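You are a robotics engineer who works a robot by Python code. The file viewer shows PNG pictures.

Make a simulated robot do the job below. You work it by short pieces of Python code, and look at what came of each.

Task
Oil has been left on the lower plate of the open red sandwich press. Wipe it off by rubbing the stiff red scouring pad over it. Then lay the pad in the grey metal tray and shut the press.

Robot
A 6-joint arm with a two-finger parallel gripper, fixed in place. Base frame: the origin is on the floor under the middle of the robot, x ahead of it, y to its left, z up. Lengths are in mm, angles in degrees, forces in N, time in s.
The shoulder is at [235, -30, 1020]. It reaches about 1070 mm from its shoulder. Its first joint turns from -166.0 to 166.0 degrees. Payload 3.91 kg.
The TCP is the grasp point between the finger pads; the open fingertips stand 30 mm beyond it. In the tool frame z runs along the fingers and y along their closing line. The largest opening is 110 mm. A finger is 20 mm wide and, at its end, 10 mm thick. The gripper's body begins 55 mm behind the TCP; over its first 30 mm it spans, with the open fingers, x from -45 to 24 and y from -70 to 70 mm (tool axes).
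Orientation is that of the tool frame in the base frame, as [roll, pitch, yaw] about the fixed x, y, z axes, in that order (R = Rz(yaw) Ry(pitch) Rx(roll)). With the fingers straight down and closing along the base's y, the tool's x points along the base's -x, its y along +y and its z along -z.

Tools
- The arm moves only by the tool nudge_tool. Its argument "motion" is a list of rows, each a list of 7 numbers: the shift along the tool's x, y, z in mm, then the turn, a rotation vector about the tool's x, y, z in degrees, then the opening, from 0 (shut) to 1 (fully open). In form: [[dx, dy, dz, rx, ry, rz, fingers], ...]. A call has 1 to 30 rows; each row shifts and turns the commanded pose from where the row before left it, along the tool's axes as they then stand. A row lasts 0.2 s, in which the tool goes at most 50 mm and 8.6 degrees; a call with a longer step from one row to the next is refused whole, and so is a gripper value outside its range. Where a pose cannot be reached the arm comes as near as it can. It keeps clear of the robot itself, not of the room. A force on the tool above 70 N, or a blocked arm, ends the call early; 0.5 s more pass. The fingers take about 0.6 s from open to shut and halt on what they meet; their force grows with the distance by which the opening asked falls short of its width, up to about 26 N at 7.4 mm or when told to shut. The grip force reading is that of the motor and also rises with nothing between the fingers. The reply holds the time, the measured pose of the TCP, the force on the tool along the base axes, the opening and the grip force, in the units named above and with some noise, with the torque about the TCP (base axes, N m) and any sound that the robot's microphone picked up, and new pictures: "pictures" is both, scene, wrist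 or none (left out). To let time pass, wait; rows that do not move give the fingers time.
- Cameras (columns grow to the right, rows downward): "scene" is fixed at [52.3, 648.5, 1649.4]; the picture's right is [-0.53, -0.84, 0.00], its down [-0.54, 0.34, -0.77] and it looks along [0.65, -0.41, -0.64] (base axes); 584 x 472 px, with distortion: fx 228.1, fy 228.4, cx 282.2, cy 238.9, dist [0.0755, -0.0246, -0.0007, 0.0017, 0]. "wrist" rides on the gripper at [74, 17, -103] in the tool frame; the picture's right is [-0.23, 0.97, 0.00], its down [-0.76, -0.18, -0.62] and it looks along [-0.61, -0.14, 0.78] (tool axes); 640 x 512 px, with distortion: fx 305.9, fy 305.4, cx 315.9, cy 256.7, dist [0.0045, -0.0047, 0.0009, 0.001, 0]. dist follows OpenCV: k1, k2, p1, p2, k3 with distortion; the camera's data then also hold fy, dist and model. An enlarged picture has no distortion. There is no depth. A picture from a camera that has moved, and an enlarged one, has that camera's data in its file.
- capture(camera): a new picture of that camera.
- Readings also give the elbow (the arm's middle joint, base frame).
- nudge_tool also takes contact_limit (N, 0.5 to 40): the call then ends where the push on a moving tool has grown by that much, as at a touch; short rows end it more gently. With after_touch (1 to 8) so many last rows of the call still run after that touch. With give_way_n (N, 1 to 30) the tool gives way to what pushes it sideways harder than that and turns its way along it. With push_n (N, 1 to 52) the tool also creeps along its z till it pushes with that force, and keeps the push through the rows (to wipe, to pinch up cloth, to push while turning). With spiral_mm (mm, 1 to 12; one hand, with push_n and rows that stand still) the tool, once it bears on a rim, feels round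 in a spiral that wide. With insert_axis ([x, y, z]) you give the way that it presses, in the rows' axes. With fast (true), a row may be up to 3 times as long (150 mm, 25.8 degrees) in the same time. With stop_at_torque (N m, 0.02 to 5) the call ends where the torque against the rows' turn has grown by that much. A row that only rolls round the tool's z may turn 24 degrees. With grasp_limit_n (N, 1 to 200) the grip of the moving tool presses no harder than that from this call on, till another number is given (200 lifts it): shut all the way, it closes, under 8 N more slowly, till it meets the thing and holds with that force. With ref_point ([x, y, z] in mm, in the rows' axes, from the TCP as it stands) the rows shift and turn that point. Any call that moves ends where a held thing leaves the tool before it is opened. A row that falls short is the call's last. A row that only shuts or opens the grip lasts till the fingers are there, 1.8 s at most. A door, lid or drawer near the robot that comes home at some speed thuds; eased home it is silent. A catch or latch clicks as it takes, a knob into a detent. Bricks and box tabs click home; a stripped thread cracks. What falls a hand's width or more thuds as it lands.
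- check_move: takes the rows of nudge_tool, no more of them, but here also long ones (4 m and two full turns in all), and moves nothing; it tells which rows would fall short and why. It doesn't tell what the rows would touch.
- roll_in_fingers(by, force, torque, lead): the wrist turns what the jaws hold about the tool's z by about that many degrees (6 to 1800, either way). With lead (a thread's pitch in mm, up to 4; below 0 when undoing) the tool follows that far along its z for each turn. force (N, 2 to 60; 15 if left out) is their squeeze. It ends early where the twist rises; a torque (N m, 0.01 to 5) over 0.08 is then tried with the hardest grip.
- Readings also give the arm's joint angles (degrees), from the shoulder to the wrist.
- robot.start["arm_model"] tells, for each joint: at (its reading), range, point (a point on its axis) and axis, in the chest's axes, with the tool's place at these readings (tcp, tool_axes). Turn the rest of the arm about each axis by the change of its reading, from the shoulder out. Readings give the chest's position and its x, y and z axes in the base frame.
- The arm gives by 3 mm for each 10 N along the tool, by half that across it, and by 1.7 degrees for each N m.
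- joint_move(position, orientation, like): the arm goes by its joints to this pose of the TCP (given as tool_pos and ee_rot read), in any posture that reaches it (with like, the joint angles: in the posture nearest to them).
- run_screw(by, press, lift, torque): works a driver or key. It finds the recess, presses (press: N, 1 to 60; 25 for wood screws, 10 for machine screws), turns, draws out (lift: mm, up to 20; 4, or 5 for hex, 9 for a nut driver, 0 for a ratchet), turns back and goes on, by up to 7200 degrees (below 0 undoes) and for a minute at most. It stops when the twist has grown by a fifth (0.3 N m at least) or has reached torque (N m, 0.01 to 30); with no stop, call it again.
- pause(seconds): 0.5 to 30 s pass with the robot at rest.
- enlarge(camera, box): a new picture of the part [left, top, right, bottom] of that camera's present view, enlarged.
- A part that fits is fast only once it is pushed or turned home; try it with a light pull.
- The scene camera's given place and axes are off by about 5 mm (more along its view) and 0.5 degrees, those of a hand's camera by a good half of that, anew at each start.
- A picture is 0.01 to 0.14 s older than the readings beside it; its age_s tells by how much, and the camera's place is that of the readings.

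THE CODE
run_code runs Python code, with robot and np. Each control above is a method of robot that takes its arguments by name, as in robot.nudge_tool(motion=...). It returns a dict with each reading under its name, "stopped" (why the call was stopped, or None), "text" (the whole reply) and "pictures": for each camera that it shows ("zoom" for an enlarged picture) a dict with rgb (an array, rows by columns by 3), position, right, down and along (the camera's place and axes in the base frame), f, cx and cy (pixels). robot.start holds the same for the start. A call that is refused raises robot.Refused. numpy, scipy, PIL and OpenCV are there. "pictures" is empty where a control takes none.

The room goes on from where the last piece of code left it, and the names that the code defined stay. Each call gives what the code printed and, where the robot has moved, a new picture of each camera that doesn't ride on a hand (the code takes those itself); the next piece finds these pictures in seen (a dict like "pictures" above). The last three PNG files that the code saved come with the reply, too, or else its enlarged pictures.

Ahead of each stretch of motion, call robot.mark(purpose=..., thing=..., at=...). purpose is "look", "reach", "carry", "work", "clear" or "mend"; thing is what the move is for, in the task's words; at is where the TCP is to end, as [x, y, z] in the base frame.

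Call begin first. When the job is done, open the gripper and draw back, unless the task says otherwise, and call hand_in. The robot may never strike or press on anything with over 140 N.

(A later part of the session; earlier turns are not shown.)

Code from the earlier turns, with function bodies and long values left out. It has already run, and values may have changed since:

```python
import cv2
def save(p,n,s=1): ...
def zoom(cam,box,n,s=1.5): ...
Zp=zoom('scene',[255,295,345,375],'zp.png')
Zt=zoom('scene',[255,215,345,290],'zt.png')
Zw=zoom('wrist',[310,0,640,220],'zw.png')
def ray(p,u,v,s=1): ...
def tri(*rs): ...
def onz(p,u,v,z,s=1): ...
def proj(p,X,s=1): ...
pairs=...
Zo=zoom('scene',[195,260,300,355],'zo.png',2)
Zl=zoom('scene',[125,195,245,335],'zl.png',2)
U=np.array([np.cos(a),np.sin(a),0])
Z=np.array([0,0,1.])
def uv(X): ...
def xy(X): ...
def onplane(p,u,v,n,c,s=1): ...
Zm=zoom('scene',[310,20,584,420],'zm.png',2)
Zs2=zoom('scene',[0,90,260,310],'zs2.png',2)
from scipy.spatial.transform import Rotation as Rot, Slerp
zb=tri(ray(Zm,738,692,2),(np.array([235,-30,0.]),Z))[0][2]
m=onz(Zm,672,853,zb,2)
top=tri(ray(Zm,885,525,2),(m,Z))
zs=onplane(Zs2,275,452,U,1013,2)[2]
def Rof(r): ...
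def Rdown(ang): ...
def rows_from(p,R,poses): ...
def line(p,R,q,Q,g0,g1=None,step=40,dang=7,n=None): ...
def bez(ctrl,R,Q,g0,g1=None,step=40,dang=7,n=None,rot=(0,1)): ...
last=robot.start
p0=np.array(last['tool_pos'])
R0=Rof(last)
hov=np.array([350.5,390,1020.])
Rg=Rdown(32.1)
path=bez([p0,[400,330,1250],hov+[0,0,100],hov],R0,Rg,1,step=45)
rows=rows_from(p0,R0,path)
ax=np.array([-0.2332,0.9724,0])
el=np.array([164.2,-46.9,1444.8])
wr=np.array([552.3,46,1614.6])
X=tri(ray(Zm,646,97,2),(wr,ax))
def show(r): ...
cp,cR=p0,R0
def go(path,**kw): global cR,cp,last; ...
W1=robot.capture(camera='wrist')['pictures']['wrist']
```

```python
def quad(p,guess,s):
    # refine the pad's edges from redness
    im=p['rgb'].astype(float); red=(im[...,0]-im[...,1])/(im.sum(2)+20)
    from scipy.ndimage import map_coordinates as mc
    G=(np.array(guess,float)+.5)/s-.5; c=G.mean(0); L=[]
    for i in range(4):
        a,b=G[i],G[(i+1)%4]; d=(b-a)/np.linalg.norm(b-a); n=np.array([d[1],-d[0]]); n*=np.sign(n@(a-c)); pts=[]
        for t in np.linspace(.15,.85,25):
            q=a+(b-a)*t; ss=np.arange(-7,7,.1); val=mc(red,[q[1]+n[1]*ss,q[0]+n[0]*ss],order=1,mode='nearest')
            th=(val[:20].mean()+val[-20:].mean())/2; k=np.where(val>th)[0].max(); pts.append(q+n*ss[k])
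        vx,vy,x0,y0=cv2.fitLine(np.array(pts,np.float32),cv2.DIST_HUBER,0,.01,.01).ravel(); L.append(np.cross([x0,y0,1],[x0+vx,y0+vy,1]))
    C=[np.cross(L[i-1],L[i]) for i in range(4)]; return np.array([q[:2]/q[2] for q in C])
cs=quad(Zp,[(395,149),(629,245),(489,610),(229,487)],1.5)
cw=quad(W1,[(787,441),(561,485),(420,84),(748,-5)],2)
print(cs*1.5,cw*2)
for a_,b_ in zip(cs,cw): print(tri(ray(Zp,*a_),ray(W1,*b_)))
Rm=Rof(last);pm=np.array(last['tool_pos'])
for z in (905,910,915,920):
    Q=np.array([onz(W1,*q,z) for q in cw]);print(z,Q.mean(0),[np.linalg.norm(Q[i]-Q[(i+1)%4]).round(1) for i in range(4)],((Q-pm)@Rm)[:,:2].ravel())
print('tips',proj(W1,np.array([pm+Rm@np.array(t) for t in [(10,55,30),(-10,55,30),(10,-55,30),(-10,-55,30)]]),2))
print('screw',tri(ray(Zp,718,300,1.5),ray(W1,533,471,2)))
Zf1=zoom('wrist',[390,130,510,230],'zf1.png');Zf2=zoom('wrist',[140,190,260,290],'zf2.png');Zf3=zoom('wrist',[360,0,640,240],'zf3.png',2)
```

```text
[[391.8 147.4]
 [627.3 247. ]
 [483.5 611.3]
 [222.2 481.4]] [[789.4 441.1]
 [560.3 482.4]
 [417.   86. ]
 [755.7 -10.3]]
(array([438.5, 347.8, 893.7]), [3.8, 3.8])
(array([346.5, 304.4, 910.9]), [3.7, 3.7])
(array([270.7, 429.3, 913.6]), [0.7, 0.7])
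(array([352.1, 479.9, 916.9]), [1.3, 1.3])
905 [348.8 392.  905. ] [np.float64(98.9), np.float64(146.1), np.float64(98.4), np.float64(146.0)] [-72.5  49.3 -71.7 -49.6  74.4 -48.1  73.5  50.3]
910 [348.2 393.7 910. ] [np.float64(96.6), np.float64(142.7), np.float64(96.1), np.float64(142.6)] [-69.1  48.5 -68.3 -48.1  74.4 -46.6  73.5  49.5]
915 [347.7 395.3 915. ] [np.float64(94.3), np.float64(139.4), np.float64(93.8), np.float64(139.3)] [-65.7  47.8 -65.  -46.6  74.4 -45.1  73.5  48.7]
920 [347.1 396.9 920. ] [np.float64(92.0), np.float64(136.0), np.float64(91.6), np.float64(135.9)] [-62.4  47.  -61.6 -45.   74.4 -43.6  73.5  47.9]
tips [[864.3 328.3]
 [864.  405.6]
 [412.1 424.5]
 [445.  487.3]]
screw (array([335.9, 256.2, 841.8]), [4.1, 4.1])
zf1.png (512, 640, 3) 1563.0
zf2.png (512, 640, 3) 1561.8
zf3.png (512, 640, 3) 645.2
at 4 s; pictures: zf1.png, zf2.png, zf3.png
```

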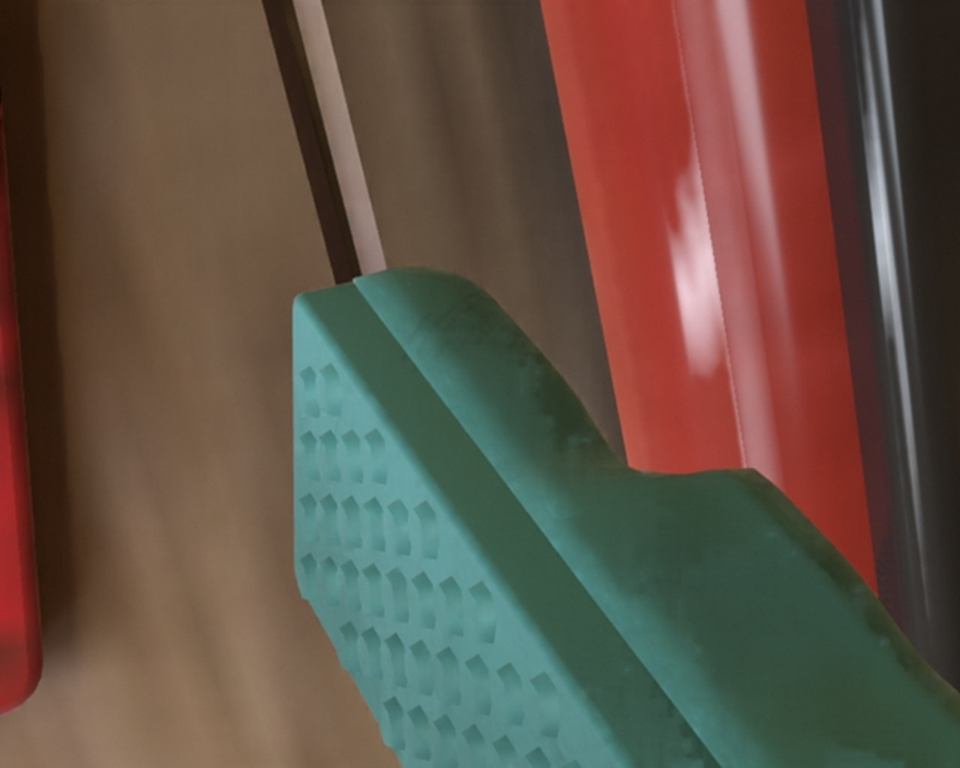

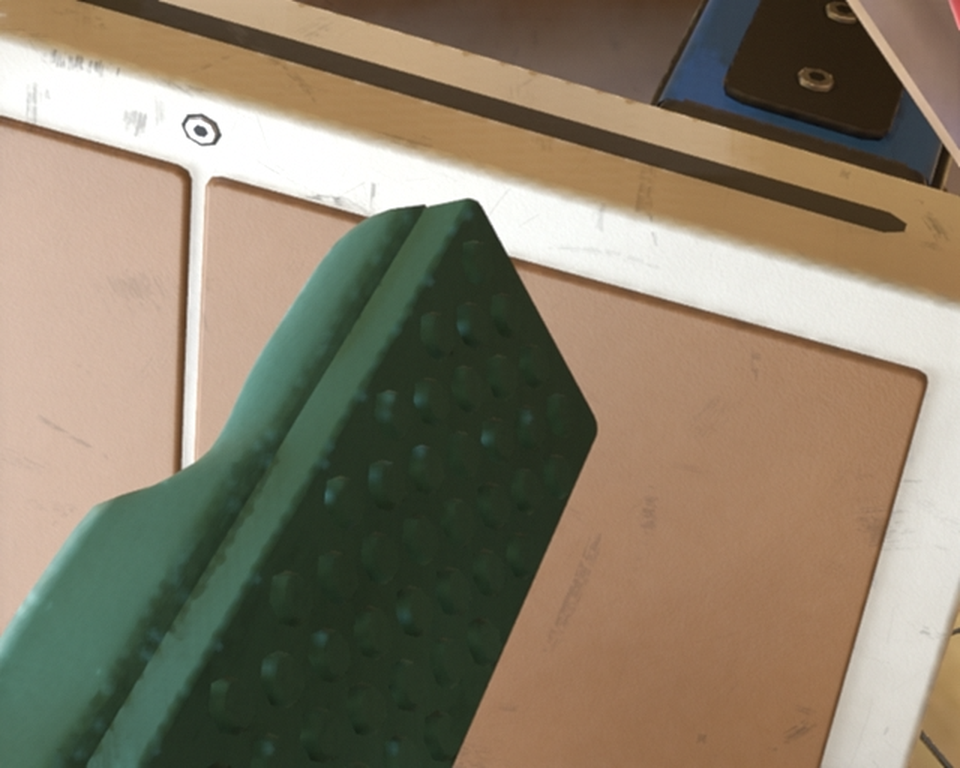

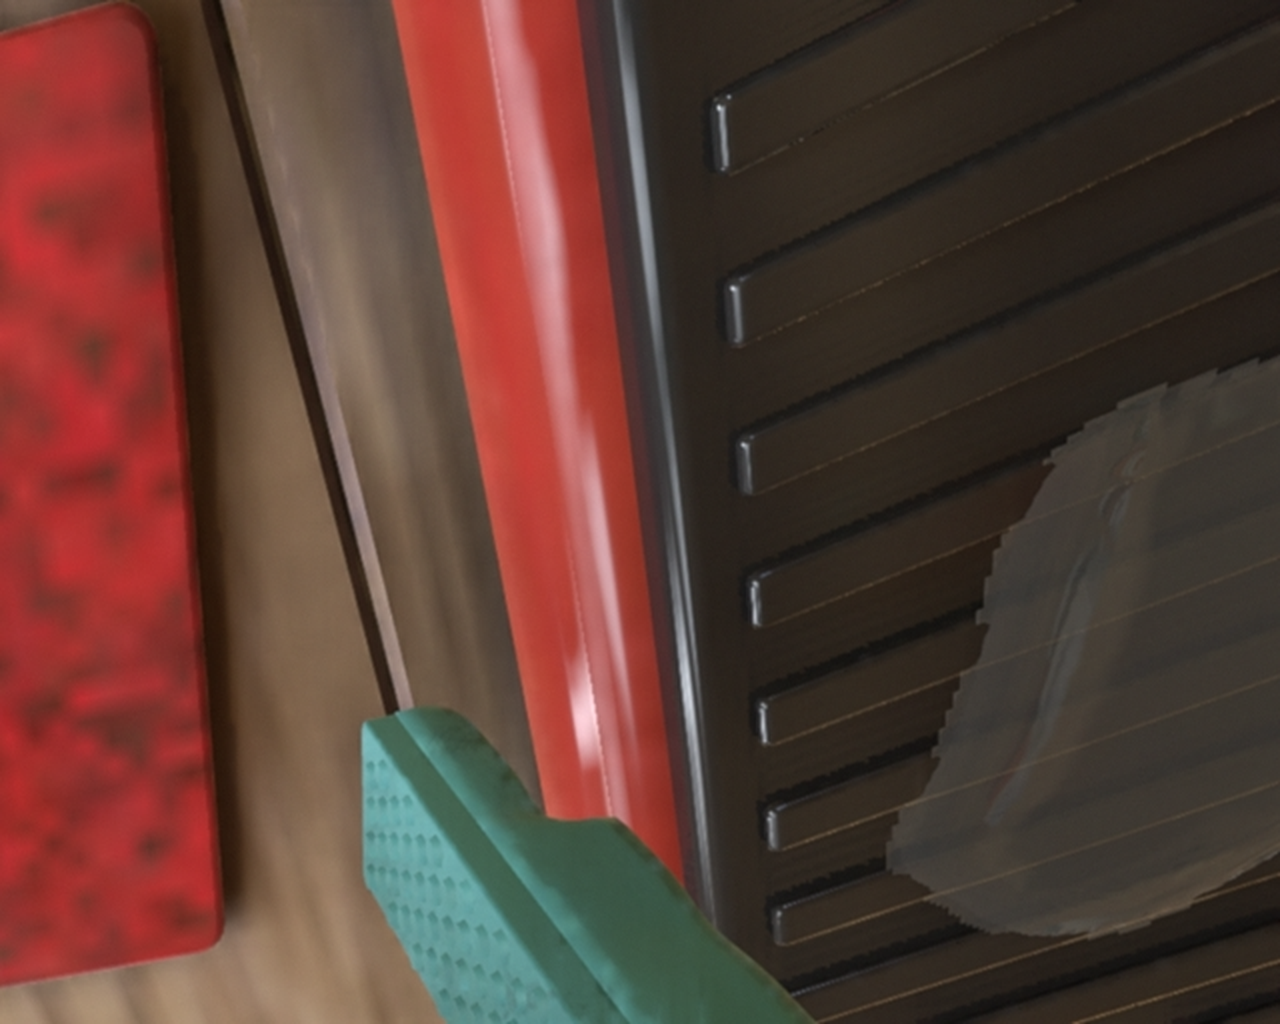

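```python
from scipy.optimize import least_squares
def corr(p,e):
    q=dict(p);M=np.stack([p['right'],p['down'],p['along']],1)
    q['position']=np.array(p['position'])+M@e[:3]; M2=M@Rot.from_rotvec(e[3:],degrees=True).as_matrix()
    q['right'],q['down'],q['along']=M2.T; return q
ribS=[(741,778),(757,724),(773,673),(787,624),(801,575),(816,530),(829,485),(842,440),(855,398),(867,357),(878,319),(890,281),(901,244),(911,208)]
ribW=[(722,132),(737,311),(747,462),(756,596),(765,719),(772,825),(779,921)]
F={}
for i,q in enumerate(ribW): F['rib%d'%(i+2)]=[('s',Zo,ribS[i+2],2,2),('w',Zf3,q,2,4)]
F['rib13']=[('s',Zo,ribS[13],2,2),('w',Zw,(601,72),1.5,1.5)]
F['rib12']=[('s',Zo,ribS[12],2,2),('w',Zw,(632,33),1.5,1.5)]
for k,(a_,b_) in list(pairs.items())[:4]: F[k]=[('s',Zt,a_,1.5,5),('w',Zw,b_,1.5,4)]
F['pc0']=[('s',Zo,(459,92),2,3),('w',Zw,(768,333),1.5,3)]
F['pc1']=[('s',Zo,(942,174),2,3),('w',Zw,(548,108),1.5,3)]
F['lidc']=[('s',Zl,(847,435),2,2),('w',Zw,(871,395),1.5,3)]
F['screw']=[('s',Zp,(718,300),1.5,1.5),('w',W1,(533,471),2,1.5)]
for i in range(4): F['pad%d'%i]=[('s',Zp,cs[i],1,4),('w',W1,cw[i],1,1.5)]
names=list(F)
X0=np.array([tri(*[ray(p,*q,s) for _,p,q,s,_ in F[k]])[0] for k in names])
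pm1,Rm1=pm.copy(),Rm.copy()
tips=[(Zf1,(294,294),(10,55,30)),(Zf1,(296,596),(-10,55,30)),(Zf2,(472,195),(10,-55,30)),(Zf2,(599,425),(-10,-55,30))]
def res(x):
    E={'s':x[:6],'w':x[6:12]};X=x[12:].reshape(-1,3);o=[x[:3]/[4,4,7],x[3:6]/.4,x[6:9]/[2.5,2.5,4],x[9:12]/.25]
    for k,P_ in zip(names,X):
        for c,p,q,s,sg in F[k]: o.append((proj(corr(p,E[c]),P_,s)[0]-q)/sg)
    for p,q,t in tips: o.append((proj(corr(p,E['w']),pm1+Rm1@np.array(t),1.5)[0]-q)/8)
    for pre in ('rib','pad','tray'):
        z=np.array([P_[2] for k,P_ in zip(names,X) if k.startswith(pre)]);o.append((z-z.mean())/.5)
    for q,c in (((1031,372),el),((646,97),wr)): o.append((proj(corr(Zm,E['s']),c+ax*42,2)[0]-q)/4)
    return np.concatenate(o)
sol=least_squares(res,np.r_[np.zeros(12),X0.ravel()]);Es,Ew=sol.x[:6],sol.x[6:12]
sd=np.sqrt(np.diag(np.linalg.inv(sol.jac.T@sol.jac)))
print(Es.round(2).tolist(),Ew.round(2).tolist(),sol.cost,len(sol.fun)-len(sol.x))
for k,P_,s_ in zip(names,sol.x[12:].reshape(-1,3),sd[12:].reshape(-1,3)): print(k,P_,uv(P_),s_)
Xs=dict(zip(names,sol.x[12:].reshape(-1,3)))
zp=Xs['pad0'][2]
Q=np.array([onz(corr(W1,Ew),*q,zp) for q in cw]);print(Q.mean(0),[np.linalg.norm(Q[i]-Q[(i+1)%4]).round(1) for i in range(4)],((Q-pm)@Rm)[:,:2].ravel())
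# plank gap line: counter height
for z in (895,900,905,910):
    print(z,[uv(onz(corr(Zp,Es),*q,z,1.5))[:2] for q in [(326,0),(151,705)]],[uv(onz(corr(Zf3,Ew),*q,z,2))[:2] for q in [(215,5),(392,700)]],[uv(onz(corr(Zw,Ew),*q,z,1.5))[:2] for q in [(357,222),(520,3)]])
```

```text
[-1.24, 0.76, -8.35, -0.34, -0.12, -0.03] [3.3, -1.9, 0.46, -0.01, -0.02, -0.33] 9.330089933169942 50
rib2 [409.8 487.3 949.2] [634.6  52.6 949.2] [0.9 0.5 1.8]
rib3 [422.8 474.7 949.2] [634.7  34.5 949.2] [1.  0.5 1.8]
rib4 [435.3 462.2 949.2] [634.7  16.8 949.2] [1.1 0.6 1.8]
rib5 [447.6 449.6 949.3] [634.5  -0.8 949.3] [1.2 0.6 1.8]
rib6 [460.5 436.8 949.3] [634.5 -19.  949.3] [1.2 0.7 1.8]
rib7 [473.4 424.1 949.2] [634.5 -37.1 949.2] [1.3 0.8 1.8]
rib8 [486.1 411.4 949.2] [634.4 -55.  949.2] [1.4 0.9 1.8]
rib13 [550.3 348.2 949.4] [ 634.8 -145.1  949.4] [1.4 1.  1.8]
rib12 [537.5 360.5 949.3] [ 634.6 -127.4  949.3] [1.4 1.  1.8]
tray near-right [570.6 218.3 920.3] [ 556.9 -251.   920.3] [2.2 1.9 2.9]
tray far right [638.8  44.9 920.3] [ 481.9 -421.6  920.3] [2.7 2.5 2.9]
tray far left [808.1 111.3 920.3] [ 648.4 -495.   920.3] [3.6 2.7 2.9]
tray near left [738.6 286.8 920.3] [ 724.  -322.   920.3] [3.  2.2 2.9]
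pc0 [704.7 470.3 943.7] [ 830.3 -168.7  943.7] [2.5 1.5 2.8]
pc1 [560.7 326.7 945.7] [ 626.9 -167.7  945.7] [1.7 1.3 2.4]
lidc [729.9 496.5 997.4] [ 866.7 -168.1  997.4] [2.5 1.5 2.6]
screw [336.8 252.2 826.1] [416.2 -61.3 826.1] [1.1 2.3 3.8]
pad0 [435.4 353.8 894.6] [557.8 -59.6 894.6] [2.  2.  3.1]
pad1 [348.3 299.8 894.7] [458.2 -35.9 894.7] [1.4 2.5 3.1]
pad2 [268.5 429.  894.6] [493.6 111.8 894.6] [1.  1.  3.1]
pad3 [355.4 482.7 894.6] [593.   87.9 894.6] [1.  0.8 3.1]
[351.9 391.1 894.6] [np.float64(102.9), np.float64(152.1), np.float64(102.4), np.float64(151.7)] [-77.5  53.8 -77.4 -49.1  74.8 -48.2  74.2  54.2]
895 [array([ 598.7, -124.8]), array([598.8, 166.1])] [array([598.7,  83. ]), array([598.4, -22.6])] [array([ 598.1, -253.1]), array([ 598. , -135.2])]
900 [array([ 598.1, -121.2]), array([598.1, 167.8])] [array([597.9,  83.3]), array([597.6, -20. ])] [array([ 596.3, -253.4]), array([ 596.3, -136.5])]
905 [array([ 597.4, -117.5]), array([597.4, 169.5])] [array([597. ,  83.6]), array([596.7, -17.4])] [array([ 594.6, -253.7]), array([ 594.5, -137.7])]
910 [array([ 596.7, -113.9]), array([596.8, 171.3])] [array([596.2,  83.8]), array([595.9, -14.8])] [array([ 592.8, -254. ]), array([ 592.8, -139. ])]
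at 4 s; pictures: none, as the robot has not moved
```

```python
cp,cR=pm.copy(),Rm.copy()
Rg=Rdown(32.0)
r=go(line(cp,cR,np.array([351.9,391.1,952.]),Rg,1,n=3))
W2=robot.capture(camera='wrist');print(W2.keys());W2=W2['pictures']['wrist'];save(W2,'w2.png',2)
```

```text
{'clock': 4.6, 'tool_pos': [352.5, 390.4, 953.6], 'ee_rot': [179.9, -0.2, 122.1], 'contact_force': [-0.7, -0.5, 0.8], 'torque': [-0.01, -0.01, 0.03], 'opening': 109.9, 'grasp_force': 0.2, 'joint angles': [-74.2, 8.8, 0.0, 127.0, 0.1, 44.0, 132.1], 'stopped': None}
["joints allow a turn about the tool's z of: [40.0, -300.0]"]
dict_keys(['stopped', 'text', 'taken', 'pictures'])
at 5 s; pictures: scene, w2.png
```

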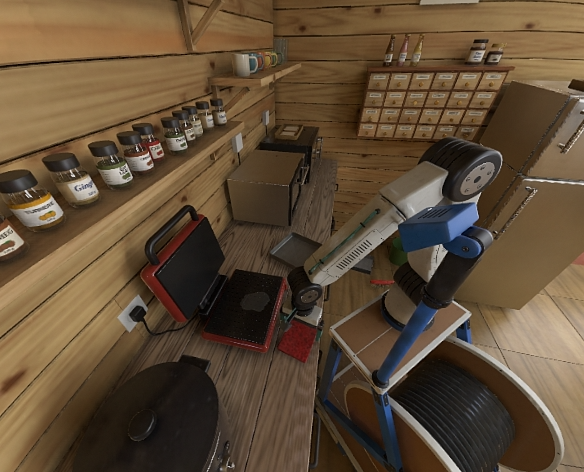

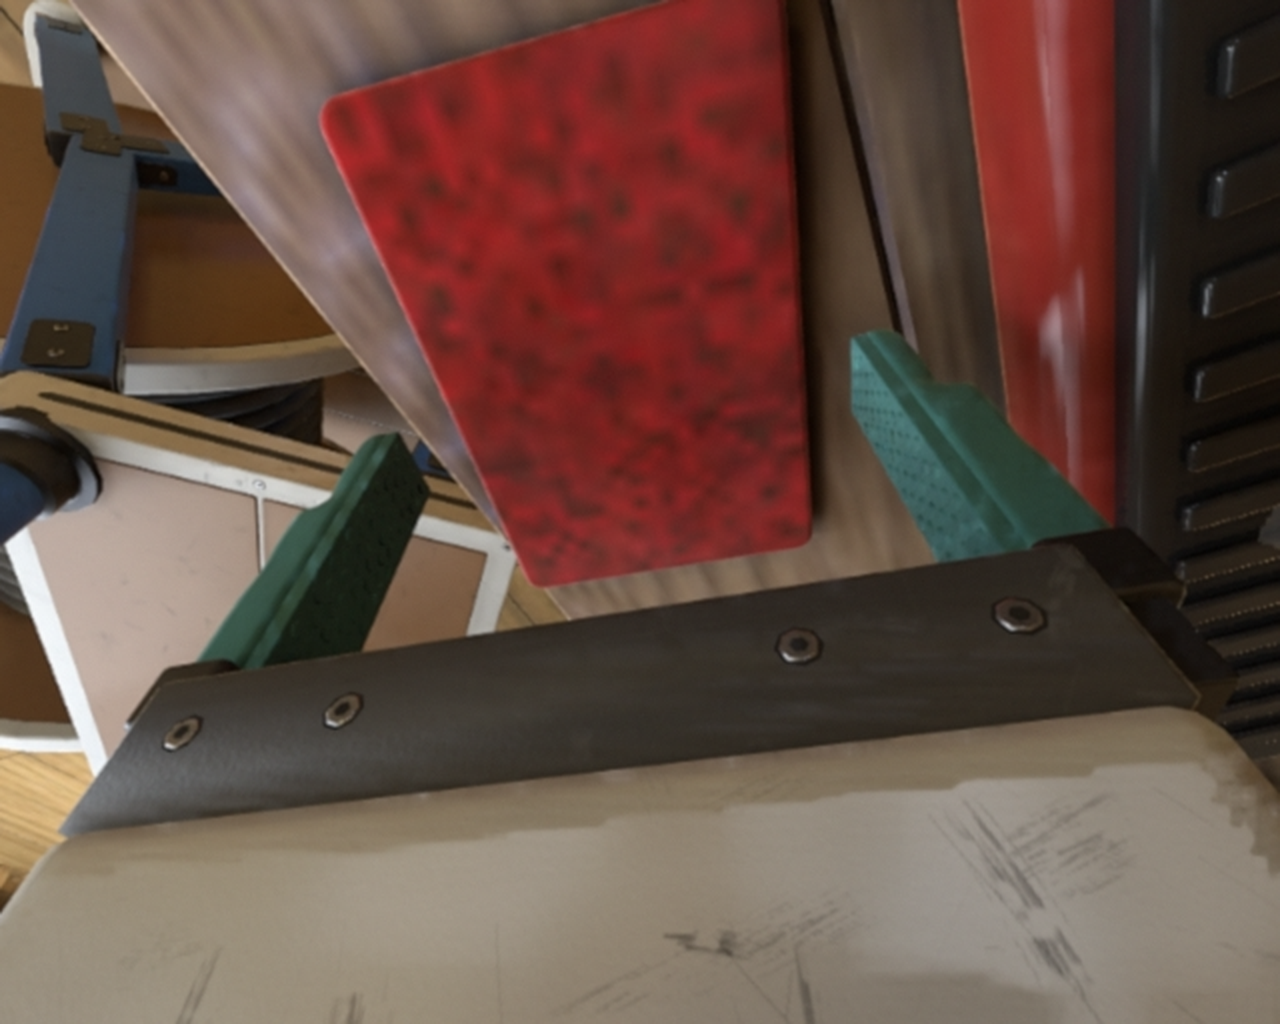

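```python
cp=cp+(hov-pm1); cR=Rdown(32.1)@(Rm1.T@Rg)
pm2,Rm2=np.array(last['tool_pos']),Rof(last)
print(cp,Rot.from_matrix(cR).as_euler('xyz',degrees=True))
cw2=quad(W2,[(812,544),(531,589),(315,100),(783,-32)],2)
W1c,W2c=corr(W1,Ew),corr(W2,Ew)
for a_,b_ in zip(cw,cw2): print(tri(ray(W1c,*a_),ray(W2c,*b_)))
for z in (890,895,900,905):
  for Wc,c_ in ((W1c,cw),(W2c,cw2)):
    Q=np.array([onz(Wc,*q,z) for q in c_]);print(z,Q.mean(0),np.array([np.linalg.norm(Q[i]-Q[(i+1)%4]) for i in range(4)]),((Q-pm2)@Rm2)[:,:2].ravel())
from scipy.ndimage import map_coordinates as mc, gaussian_filter as gf
def ortho(p,z,ur,vr,res=.5):
    us=np.arange(*ur,res);vs=np.arange(*vr,res);G=np.stack(np.meshgrid(us,vs),-1).reshape(-1,2)
    q=proj(p,xy(np.c_[G,np.full(len(G),z)])).reshape(len(vs),len(us),2).astype(np.float32)
    return cv2.remap(p['rgb'],q[...,0],q[...,1],cv2.INTER_CUBIC)
def ecc(A,Bm):
    A=A.astype(np.float32).mean(2);Bm=Bm.astype(np.float32).mean(2);A-=gf(A,14);Bm-=gf(Bm,14)
    return cv2.findTransformECC(A,Bm,np.eye(2,3,dtype=np.float32),cv2.MOTION_AFFINE,(3,200,1e-7))
for z in (895,900,905):
    c,M=ecc(ortho(W1c,z,(497,555),(-30,80)),ortho(W2c,z,(497,555),(-30,80)));print(z,round(c,3),M.round(3).tolist())
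print([robot.capture(camera='wrist')['pictures']['wrist']['position'] for _ in range(3)])
```

```text
[353.  389.8 953.4] [179.7   0.  122.1]
(array([431.4, 358.7, 904. ]), [0.4, 0.4])
(array([348.5, 303. , 899.5]), [0.7, 0.7])
(array([267.5, 428. , 891. ]), [0.3, 0.3])
(array([354.1, 481.4, 907.8]), [0.3, 0.3])
890 [352.4 389.6 890. ] [105.  155.3 104.5 154.9] [-78.5  51.4 -78.2 -53.6  77.1 -52.4  76.3  52.1]
890 [353.9 388.3 890. ] [106.7 157.9 105.8 158.2] [-82.1  53.  -81.4 -53.7  76.5 -52.6  76.2  53.2]
895 [351.9 391.3 895. ] [102.7 151.9 102.2 151.5] [-75.1  50.7 -74.8 -52.   77.1 -50.8  76.4  51.4]
895 [353.2 390.6 895. ] [103.5 153.1 102.6 153.4] [-77.4  52.1 -76.7 -51.4  76.4 -50.4  76.1  52.3]
900 [351.3 392.9 900. ] [100.4 148.5 100.  148.1] [-71.8  50.  -71.5 -50.4  77.1 -49.3  76.4  50.7]
900 [352.6 392.9 900. ] [100.2 148.3  99.4 148.7] [-72.7  51.1 -72.1 -49.1  76.3 -48.1  76.   51.3]
905 [350.8 394.5 905. ] [ 98.2 145.2  97.7 144.8] [-68.4  49.3 -68.1 -48.9  77.1 -47.7  76.4  50. ]
905 [351.9 395.2 905. ] [ 97.  143.6  96.2 143.9] [-68.   50.1 -67.4 -46.9  76.2 -45.9  75.9  50.3]
895 0.98 [[1.0119999647140503, -0.0, 0.5059999823570251], [-0.0010000000474974513, 1.0130000114440918, -4.616000175476074]]
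900 0.978 [[1.003999948501587, -0.0, 1.6440000534057617], [-0.0010000000474974513, 1.003000020980835, -2.424999952316284]]
905 0.977 [[0.9940000176429749, 0.0, 2.947999954223633], [-0.0010000000474974513, 0.9929999709129333, -0.20000000298023224]]
[array([ 329.2,  461.2, 1056.8]), array([ 329.2,  461.2, 1056.8]), array([ 329.2,  461.2, 1056.8])]
at 5 s; pictures: none, as the robot has not moved
```

```python
g=cp+Rm2@np.array([1.5,.9,0]);g[2]=929
g2=g.copy();g2[2]=914
path=line(cp,cR,g,Rg,1,n=5)+line(g,Rg,g2,Rg,1,n=10)
r=go(path,contact_limit=3)
W3=robot.capture(camera='wrist')['pictures']['wrist'];save(W3,'w3.png',2)
```

```text
{'clock': 7.1, 'tool_pos': [352.2, 391.3, 924.6], 'ee_rot': [180.0, -0.2, 122.1], 'contact_force': [0.7, 0.4, 0.5], 'torque': [-0.03, 0.04, 0.02], 'opening': 109.9, 'grasp_force': 0.0, 'joint angles': [-74.3, 11.9, 0.0, 128.0, 0.2, 40.0, 132.1], 'stopped': "stopped in row 10: the force on the tool changed by as much as was asked; the commanded pose now lies on the row's line, as far along as the tool got"}
["joints allow a turn about the tool's z of: [40.0, -300.0]", "stopped in row 10: the force on the tool changed by as much as was asked; the commanded pose now lies on the row's line, as far along as the tool got"]
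at 7 s; pictures: scene, w3.png
```

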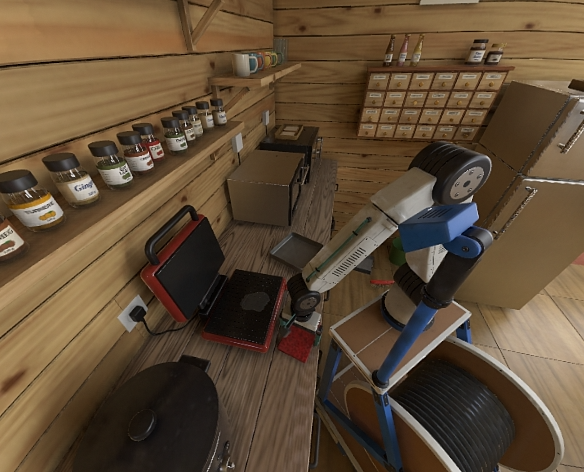

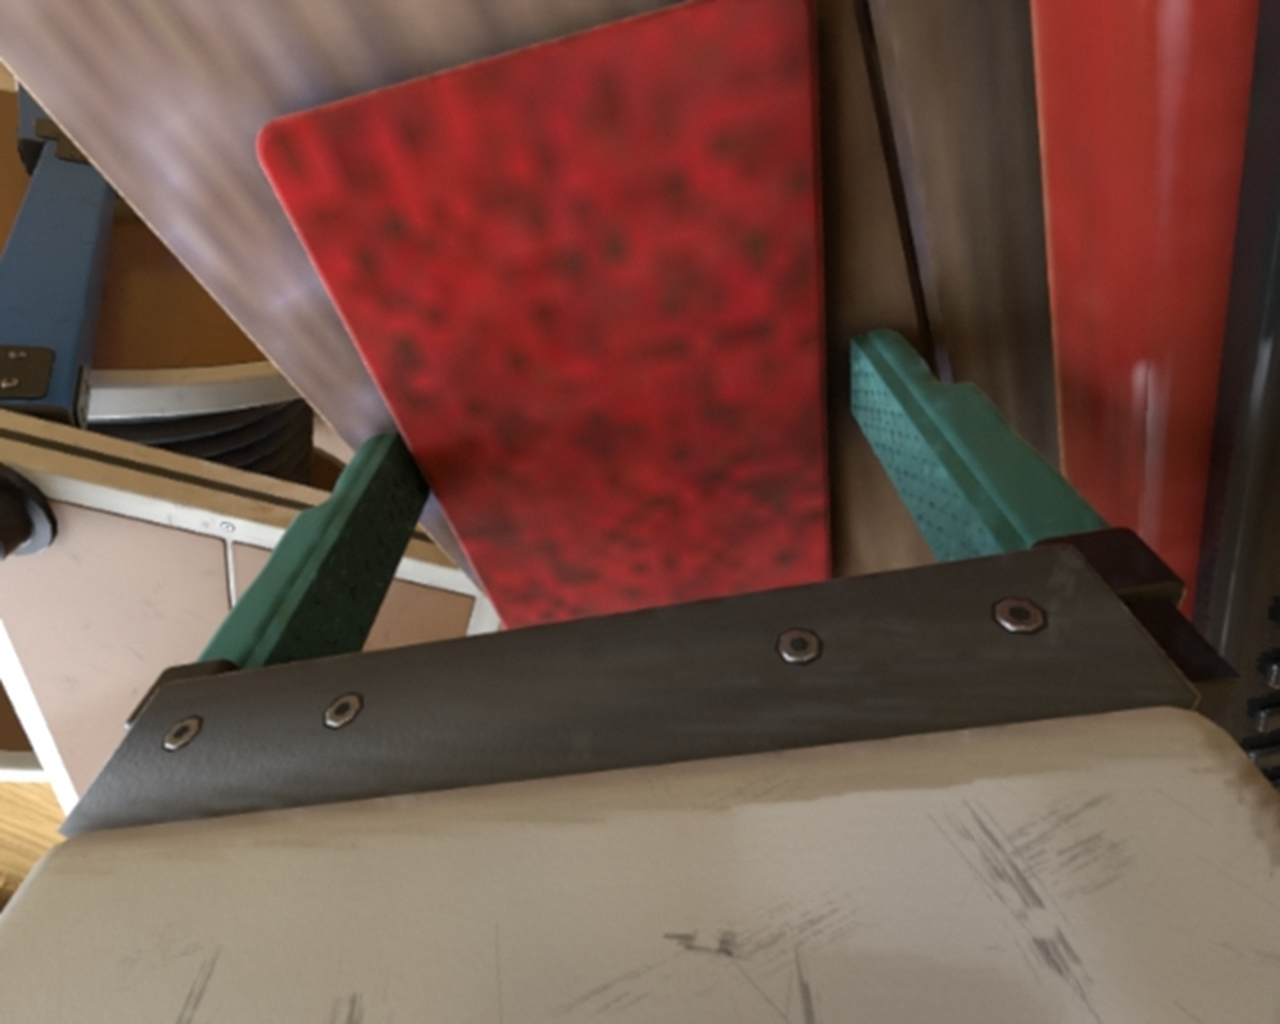

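```python
cp=np.array([g[0],g[1],924.6]);cR=Rg
W3c=corr(W3,Ew)
for z in (900,902,904,906):
    c,M=ecc(ortho(W1c,z,(497,555),(-20,80)),ortho(W3c,z,(497,555),(-20,80)));print(z,round(c,3),M.astype(float).round(3).tolist())
Za=zoom('wrist',[140,190,260,290],'za.png');Zb=zoom('wrist',[380,130,500,230],'zb.png');Zc=zoom('scene',[270,305,335,365],'zc.png')
```

```text
900 0.943 [[1.011, -0.001, 0.846], [0.002, 1.008, -3.14]]
902 0.941 [[1.003, -0.0, 1.86], [0.001, 1.002, -1.64]]
904 0.94 [[0.995, 0.0, 2.84], [0.001, 0.995, -0.103]]
906 0.937 [[0.987, 0.0, 3.854], [0.001, 0.988, 1.427]]
za.png (512, 640, 3) 1561.8
zb.png (512, 640, 3) 1563.0
zc.png (475, 584, 3) 1861.6
at 7 s; pictures: za.png, zb.png, zc.png
```

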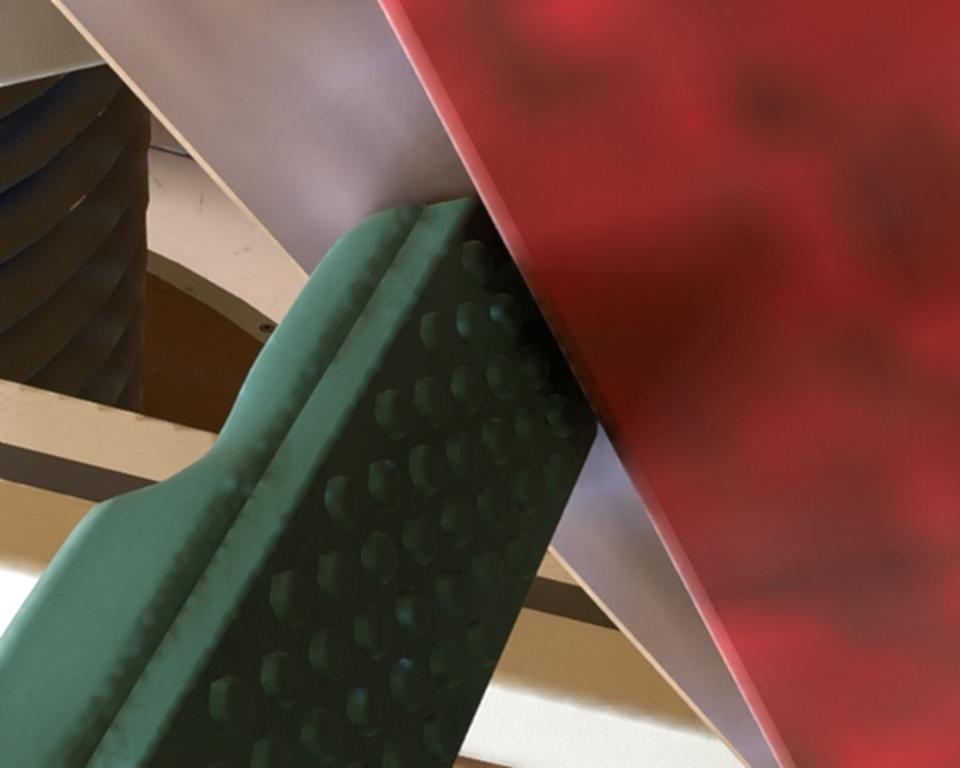

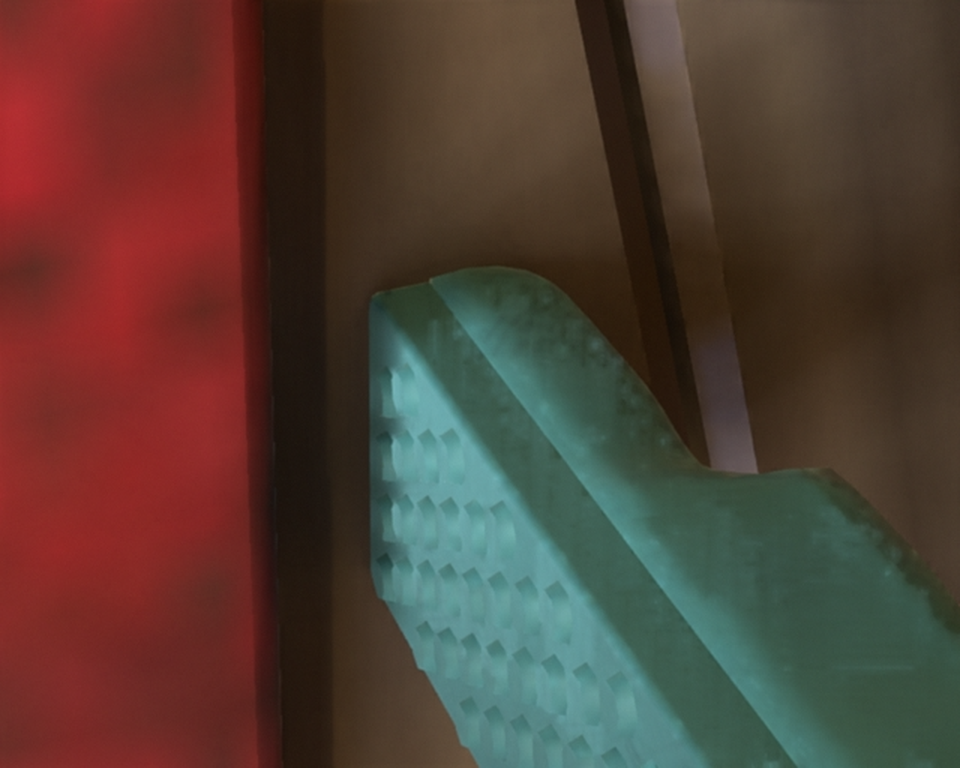

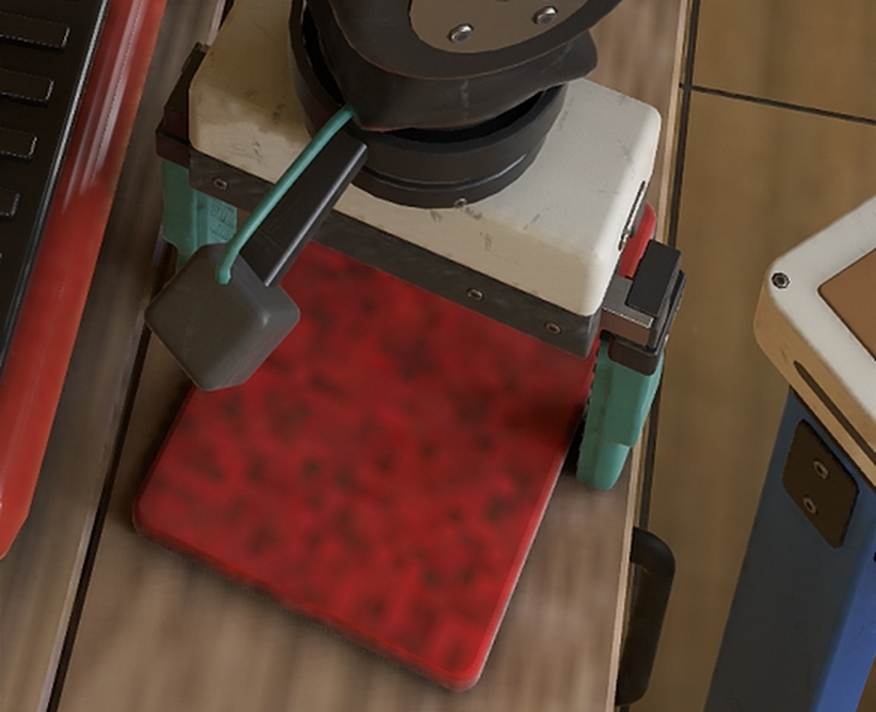

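```python
q=cp+cR@np.array([0,-1.5,-2.3])
r=go([(q,cR,1),(q,cR,0),(q,cR,0)])
W4=robot.capture(camera='wrist')['pictures']['wrist'];save(W4,'w4.png',1.5)
Za4=zoom('wrist',[140,190,260,290],'za.png');Zb4=zoom('wrist',[380,130,500,230],'zb.png')
```

```text
{'clock': 9.2, 'tool_pos': [352.9, 390.3, 928.3], 'ee_rot': [180.0, -0.2, 122.1], 'contact_force': [-0.7, -0.2, 0.8], 'torque': [0.03, -0.02, -0.02], 'opening': 63.0, 'grasp_force': 18.9, 'joint angles': [-74.4, 11.4, 0.0, 128.1, 0.2, 40.4, 132.2], 'stopped': None}
['mean force: [0.17, -0.19, 0.93]', "joints allow a turn about the tool's z of: [40.0, -300.0]"]
za.png (512, 640, 3) 1561.8
zb.png (512, 640, 3) 1563.0
at 9 s; pictures: scene, w4.png, za.png, zb.png
```

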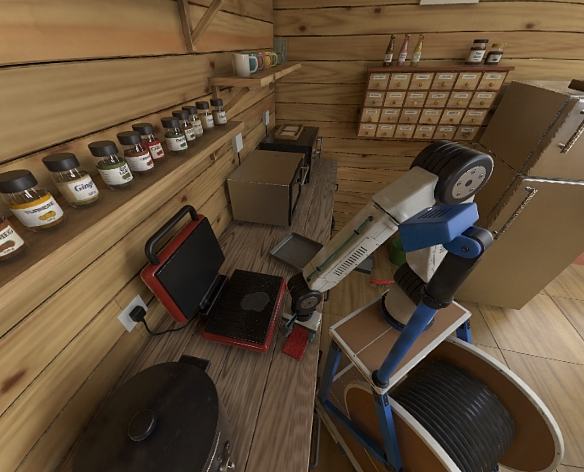

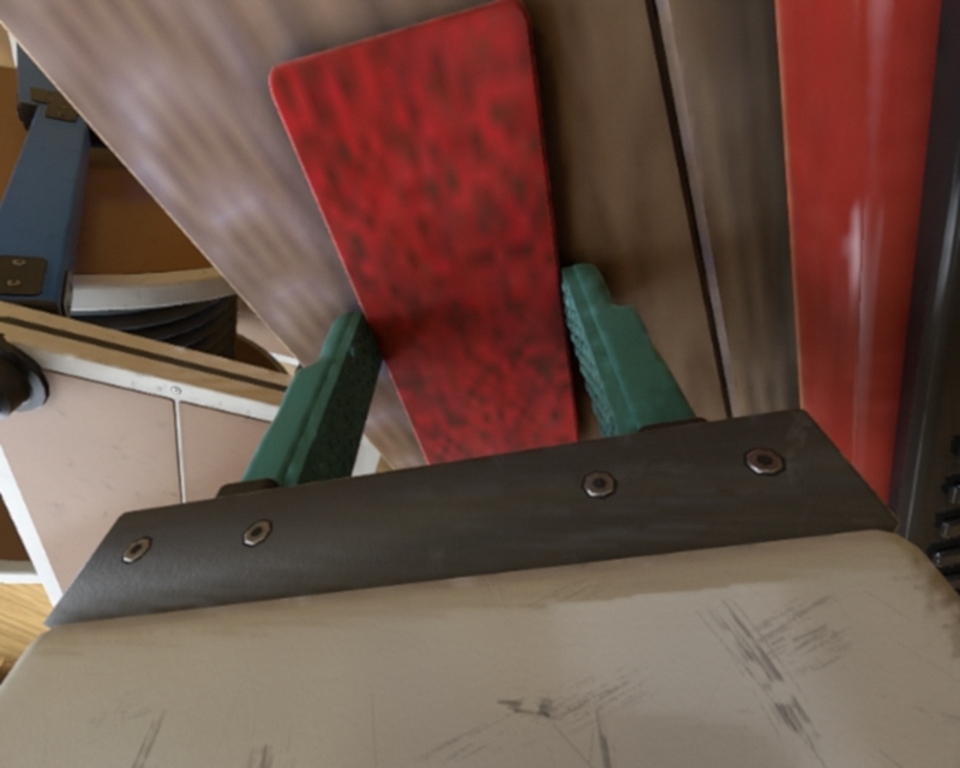

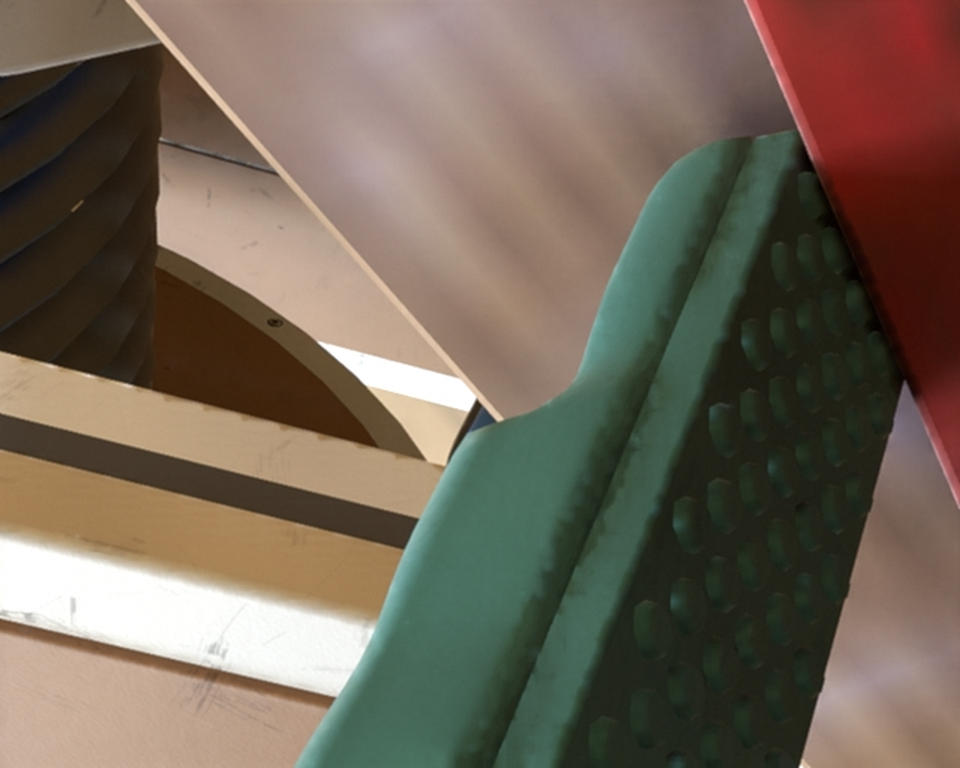

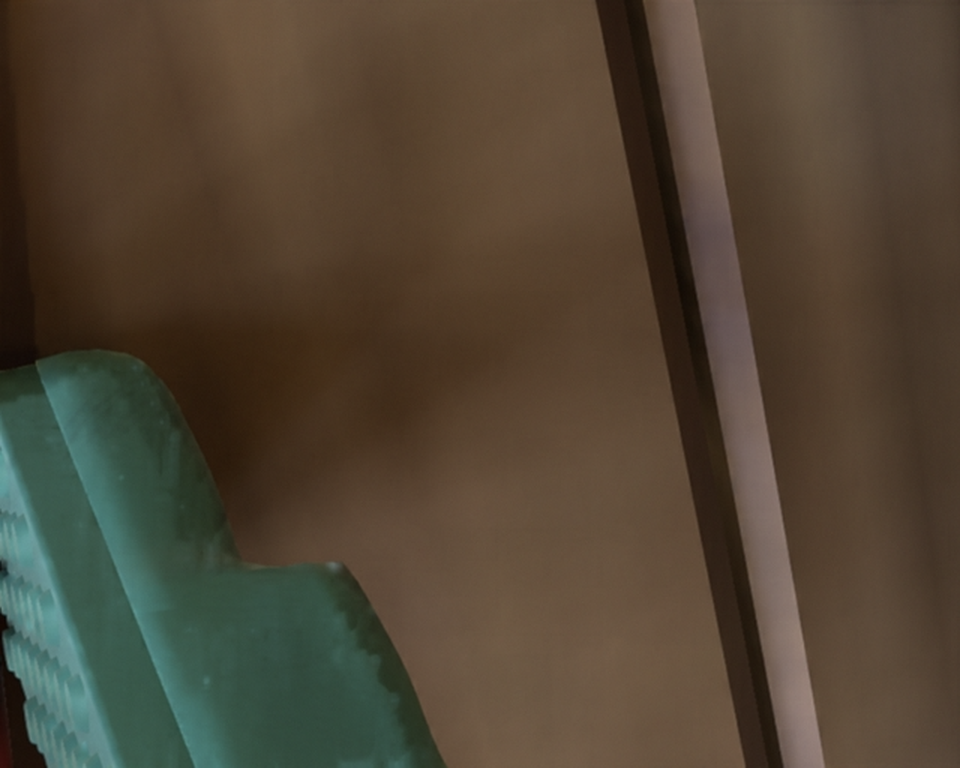

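```python
cp=np.array([cp[0],cp[1],928.3])
W4=robot.capture(camera='wrist')['pictures']['wrist'];W4c=corr(W4,Ew)
pm4,Rm4=np.array(last['tool_pos']),Rof(last)
cw4=quad(W4,[(577,440),(430,462),(266,68),(526,-5)],1.5)
for z in (900,903,906): print(((np.array([onz(W4c,*q,z) for q in cw4])-pm4)@Rm4))
Za4=zoom('wrist',[220,140,420,280],'za.png',2);Zc=zoom('scene',[270,305,335,365],'zc.png')
Zoc=corr(Zo,Es)
oil=np.array([onz(Zoc,*q,949.5,2) for q in [(736,323),(790,355),(806,402),(780,445),(745,500),(706,524),(640,507),(560,506),(525,485),(507,445),(525,400),(560,355),(640,335)]])
print('oil',uv(oil).min(0),uv(oil).max(0))
print(uv(np.array([onz(Zoc,*q,947,2) for q in [(459,92),(942,174),(750,845),(142,710)]])))
```

```text
[[-62.3  32.9  28.1]
 [-63.  -30.5  28.1]
 [ 78.4 -29.2  28.6]
 [ 78.   34.   28.6]]
[[-59.2  32.7  25.1]
 [-59.8 -29.3  25.1]
 [ 78.3 -28.   25.6]
 [ 77.9  33.8  25.6]]
[[-56.   32.4  22.1]
 [-56.6 -28.1  22.1]
 [ 78.2 -26.9  22.6]
 [ 77.9  33.5  22.6]]
za.png (512, 640, 3) 978.9
zc.png (475, 584, 3) 1861.6
oil [651.1 -77.9 949.5] [749.8   9.4 949.5]
[[ 829.4 -166.3  947. ]
 [ 626.8 -166.6  947. ]
 [ 626.6  107.7  947. ]
 [ 829.5  108.   947. ]]
at 9 s; pictures: za.png, zc.png
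```

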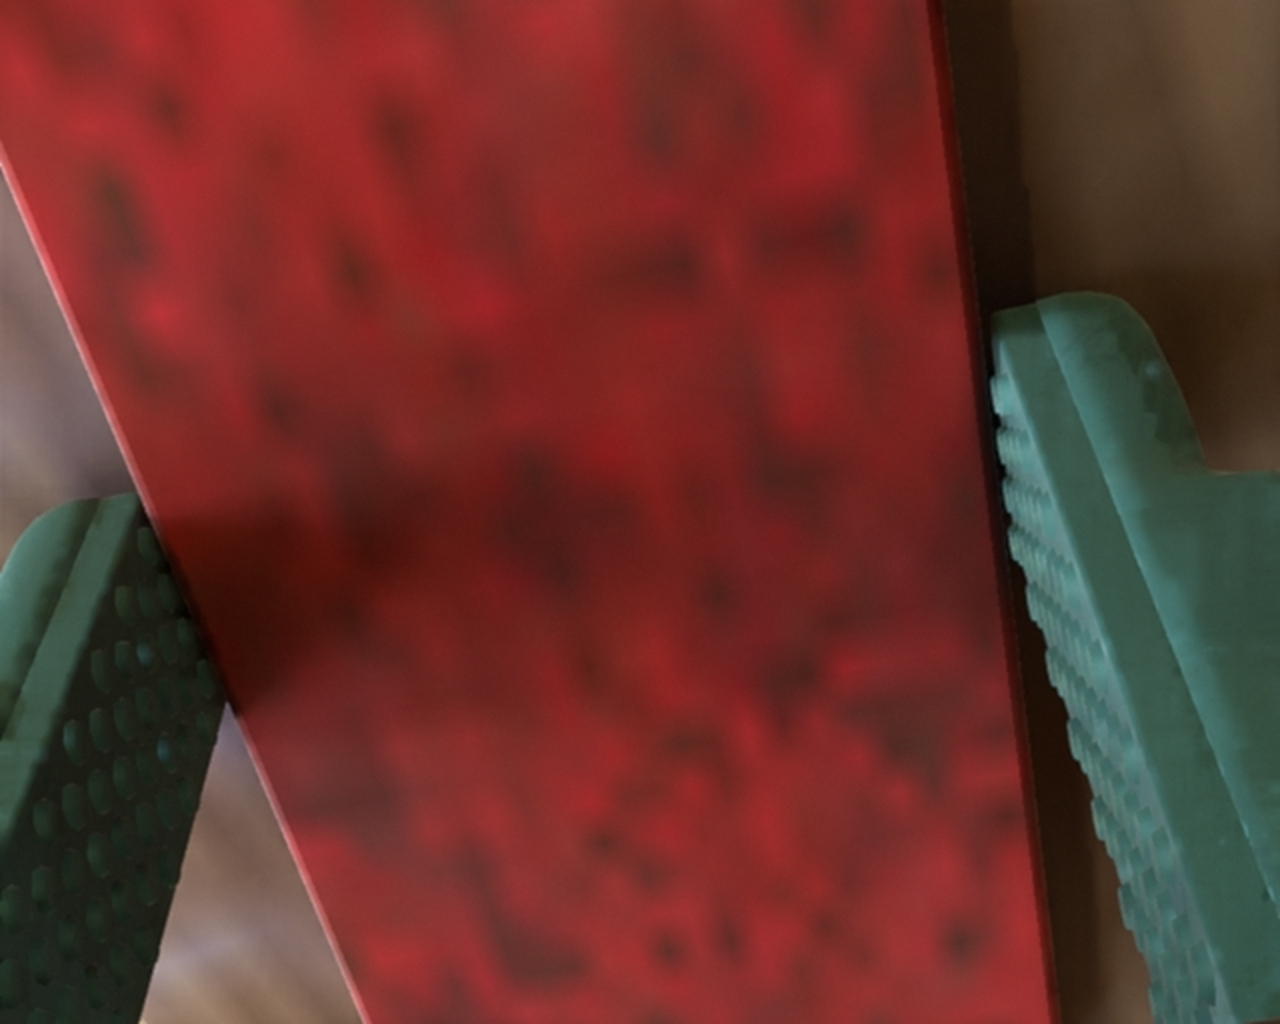

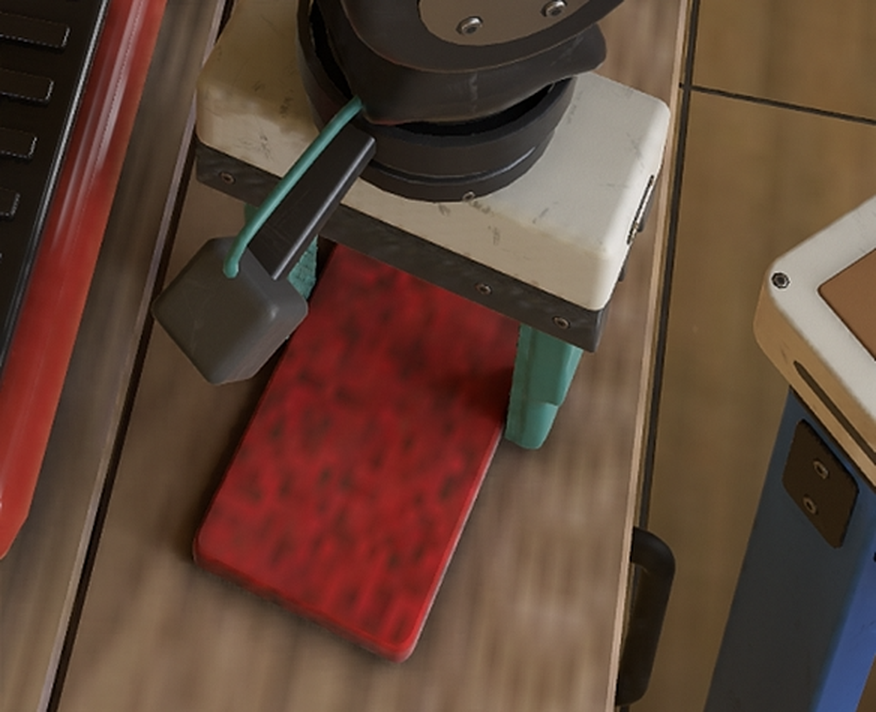

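```python
Rw=Rdown(45.2)
e=xy([662,-38,997.])
robot.mark(purpose='carry',thing='red scouring pad',at=xy([662,-38,985.]).tolist())
path=bez([cp,cp+[0,0,110],e+xy([-70,0,35]),e],cR,Rw,0,step=22,rot=(.2,1))
print(np.array([uv(p[0]) for p in path]))
r=go(path)
W5=robot.capture(camera='wrist')['pictures']['wrist'];save(W5,'w5.png',2)
Zc=zoom('scene',[195,260,300,355],'zc.png')
```

```text
[[ 525.2   25.7  935.8]
 [ 526.2   24.8  950.8]
 [ 529.8   21.6  971.8]
 [ 537.    15.5  991.1]
 [ 548.7    6.5 1006.5]
 [ 564.5   -4.4 1016.1]
 [ 582.8  -15.1 1019.6]
 [ 602.1  -24.5 1018.3]
 [ 621.8  -31.6 1013.6]
 [ 641.5  -36.3 1006.4]
 [ 655.2  -37.8 1000.3]
 [ 662.   -38.   997. ]]
{'clock': 12.0, 'tool_pos': [494.3, 444.3, 997.7], 'ee_rot': [179.9, -0.1, 135.2], 'contact_force': [-0.1, 0.6, -0.5], 'torque': [-0.02, -0.01, 0.0], 'opening': 50.1, 'grasp_force': 21.8, 'joint angles': [-61.3, 17.1, 0.0, 108.5, 0.0, 54.4, 106.1], 'stopped': None}
["joints allow a turn about the tool's z of: [60.0, -270.0]"]
zc.png (475, 584, 3) 1163.7
at 12 s; pictures: scene, w5.png, zc.png
```

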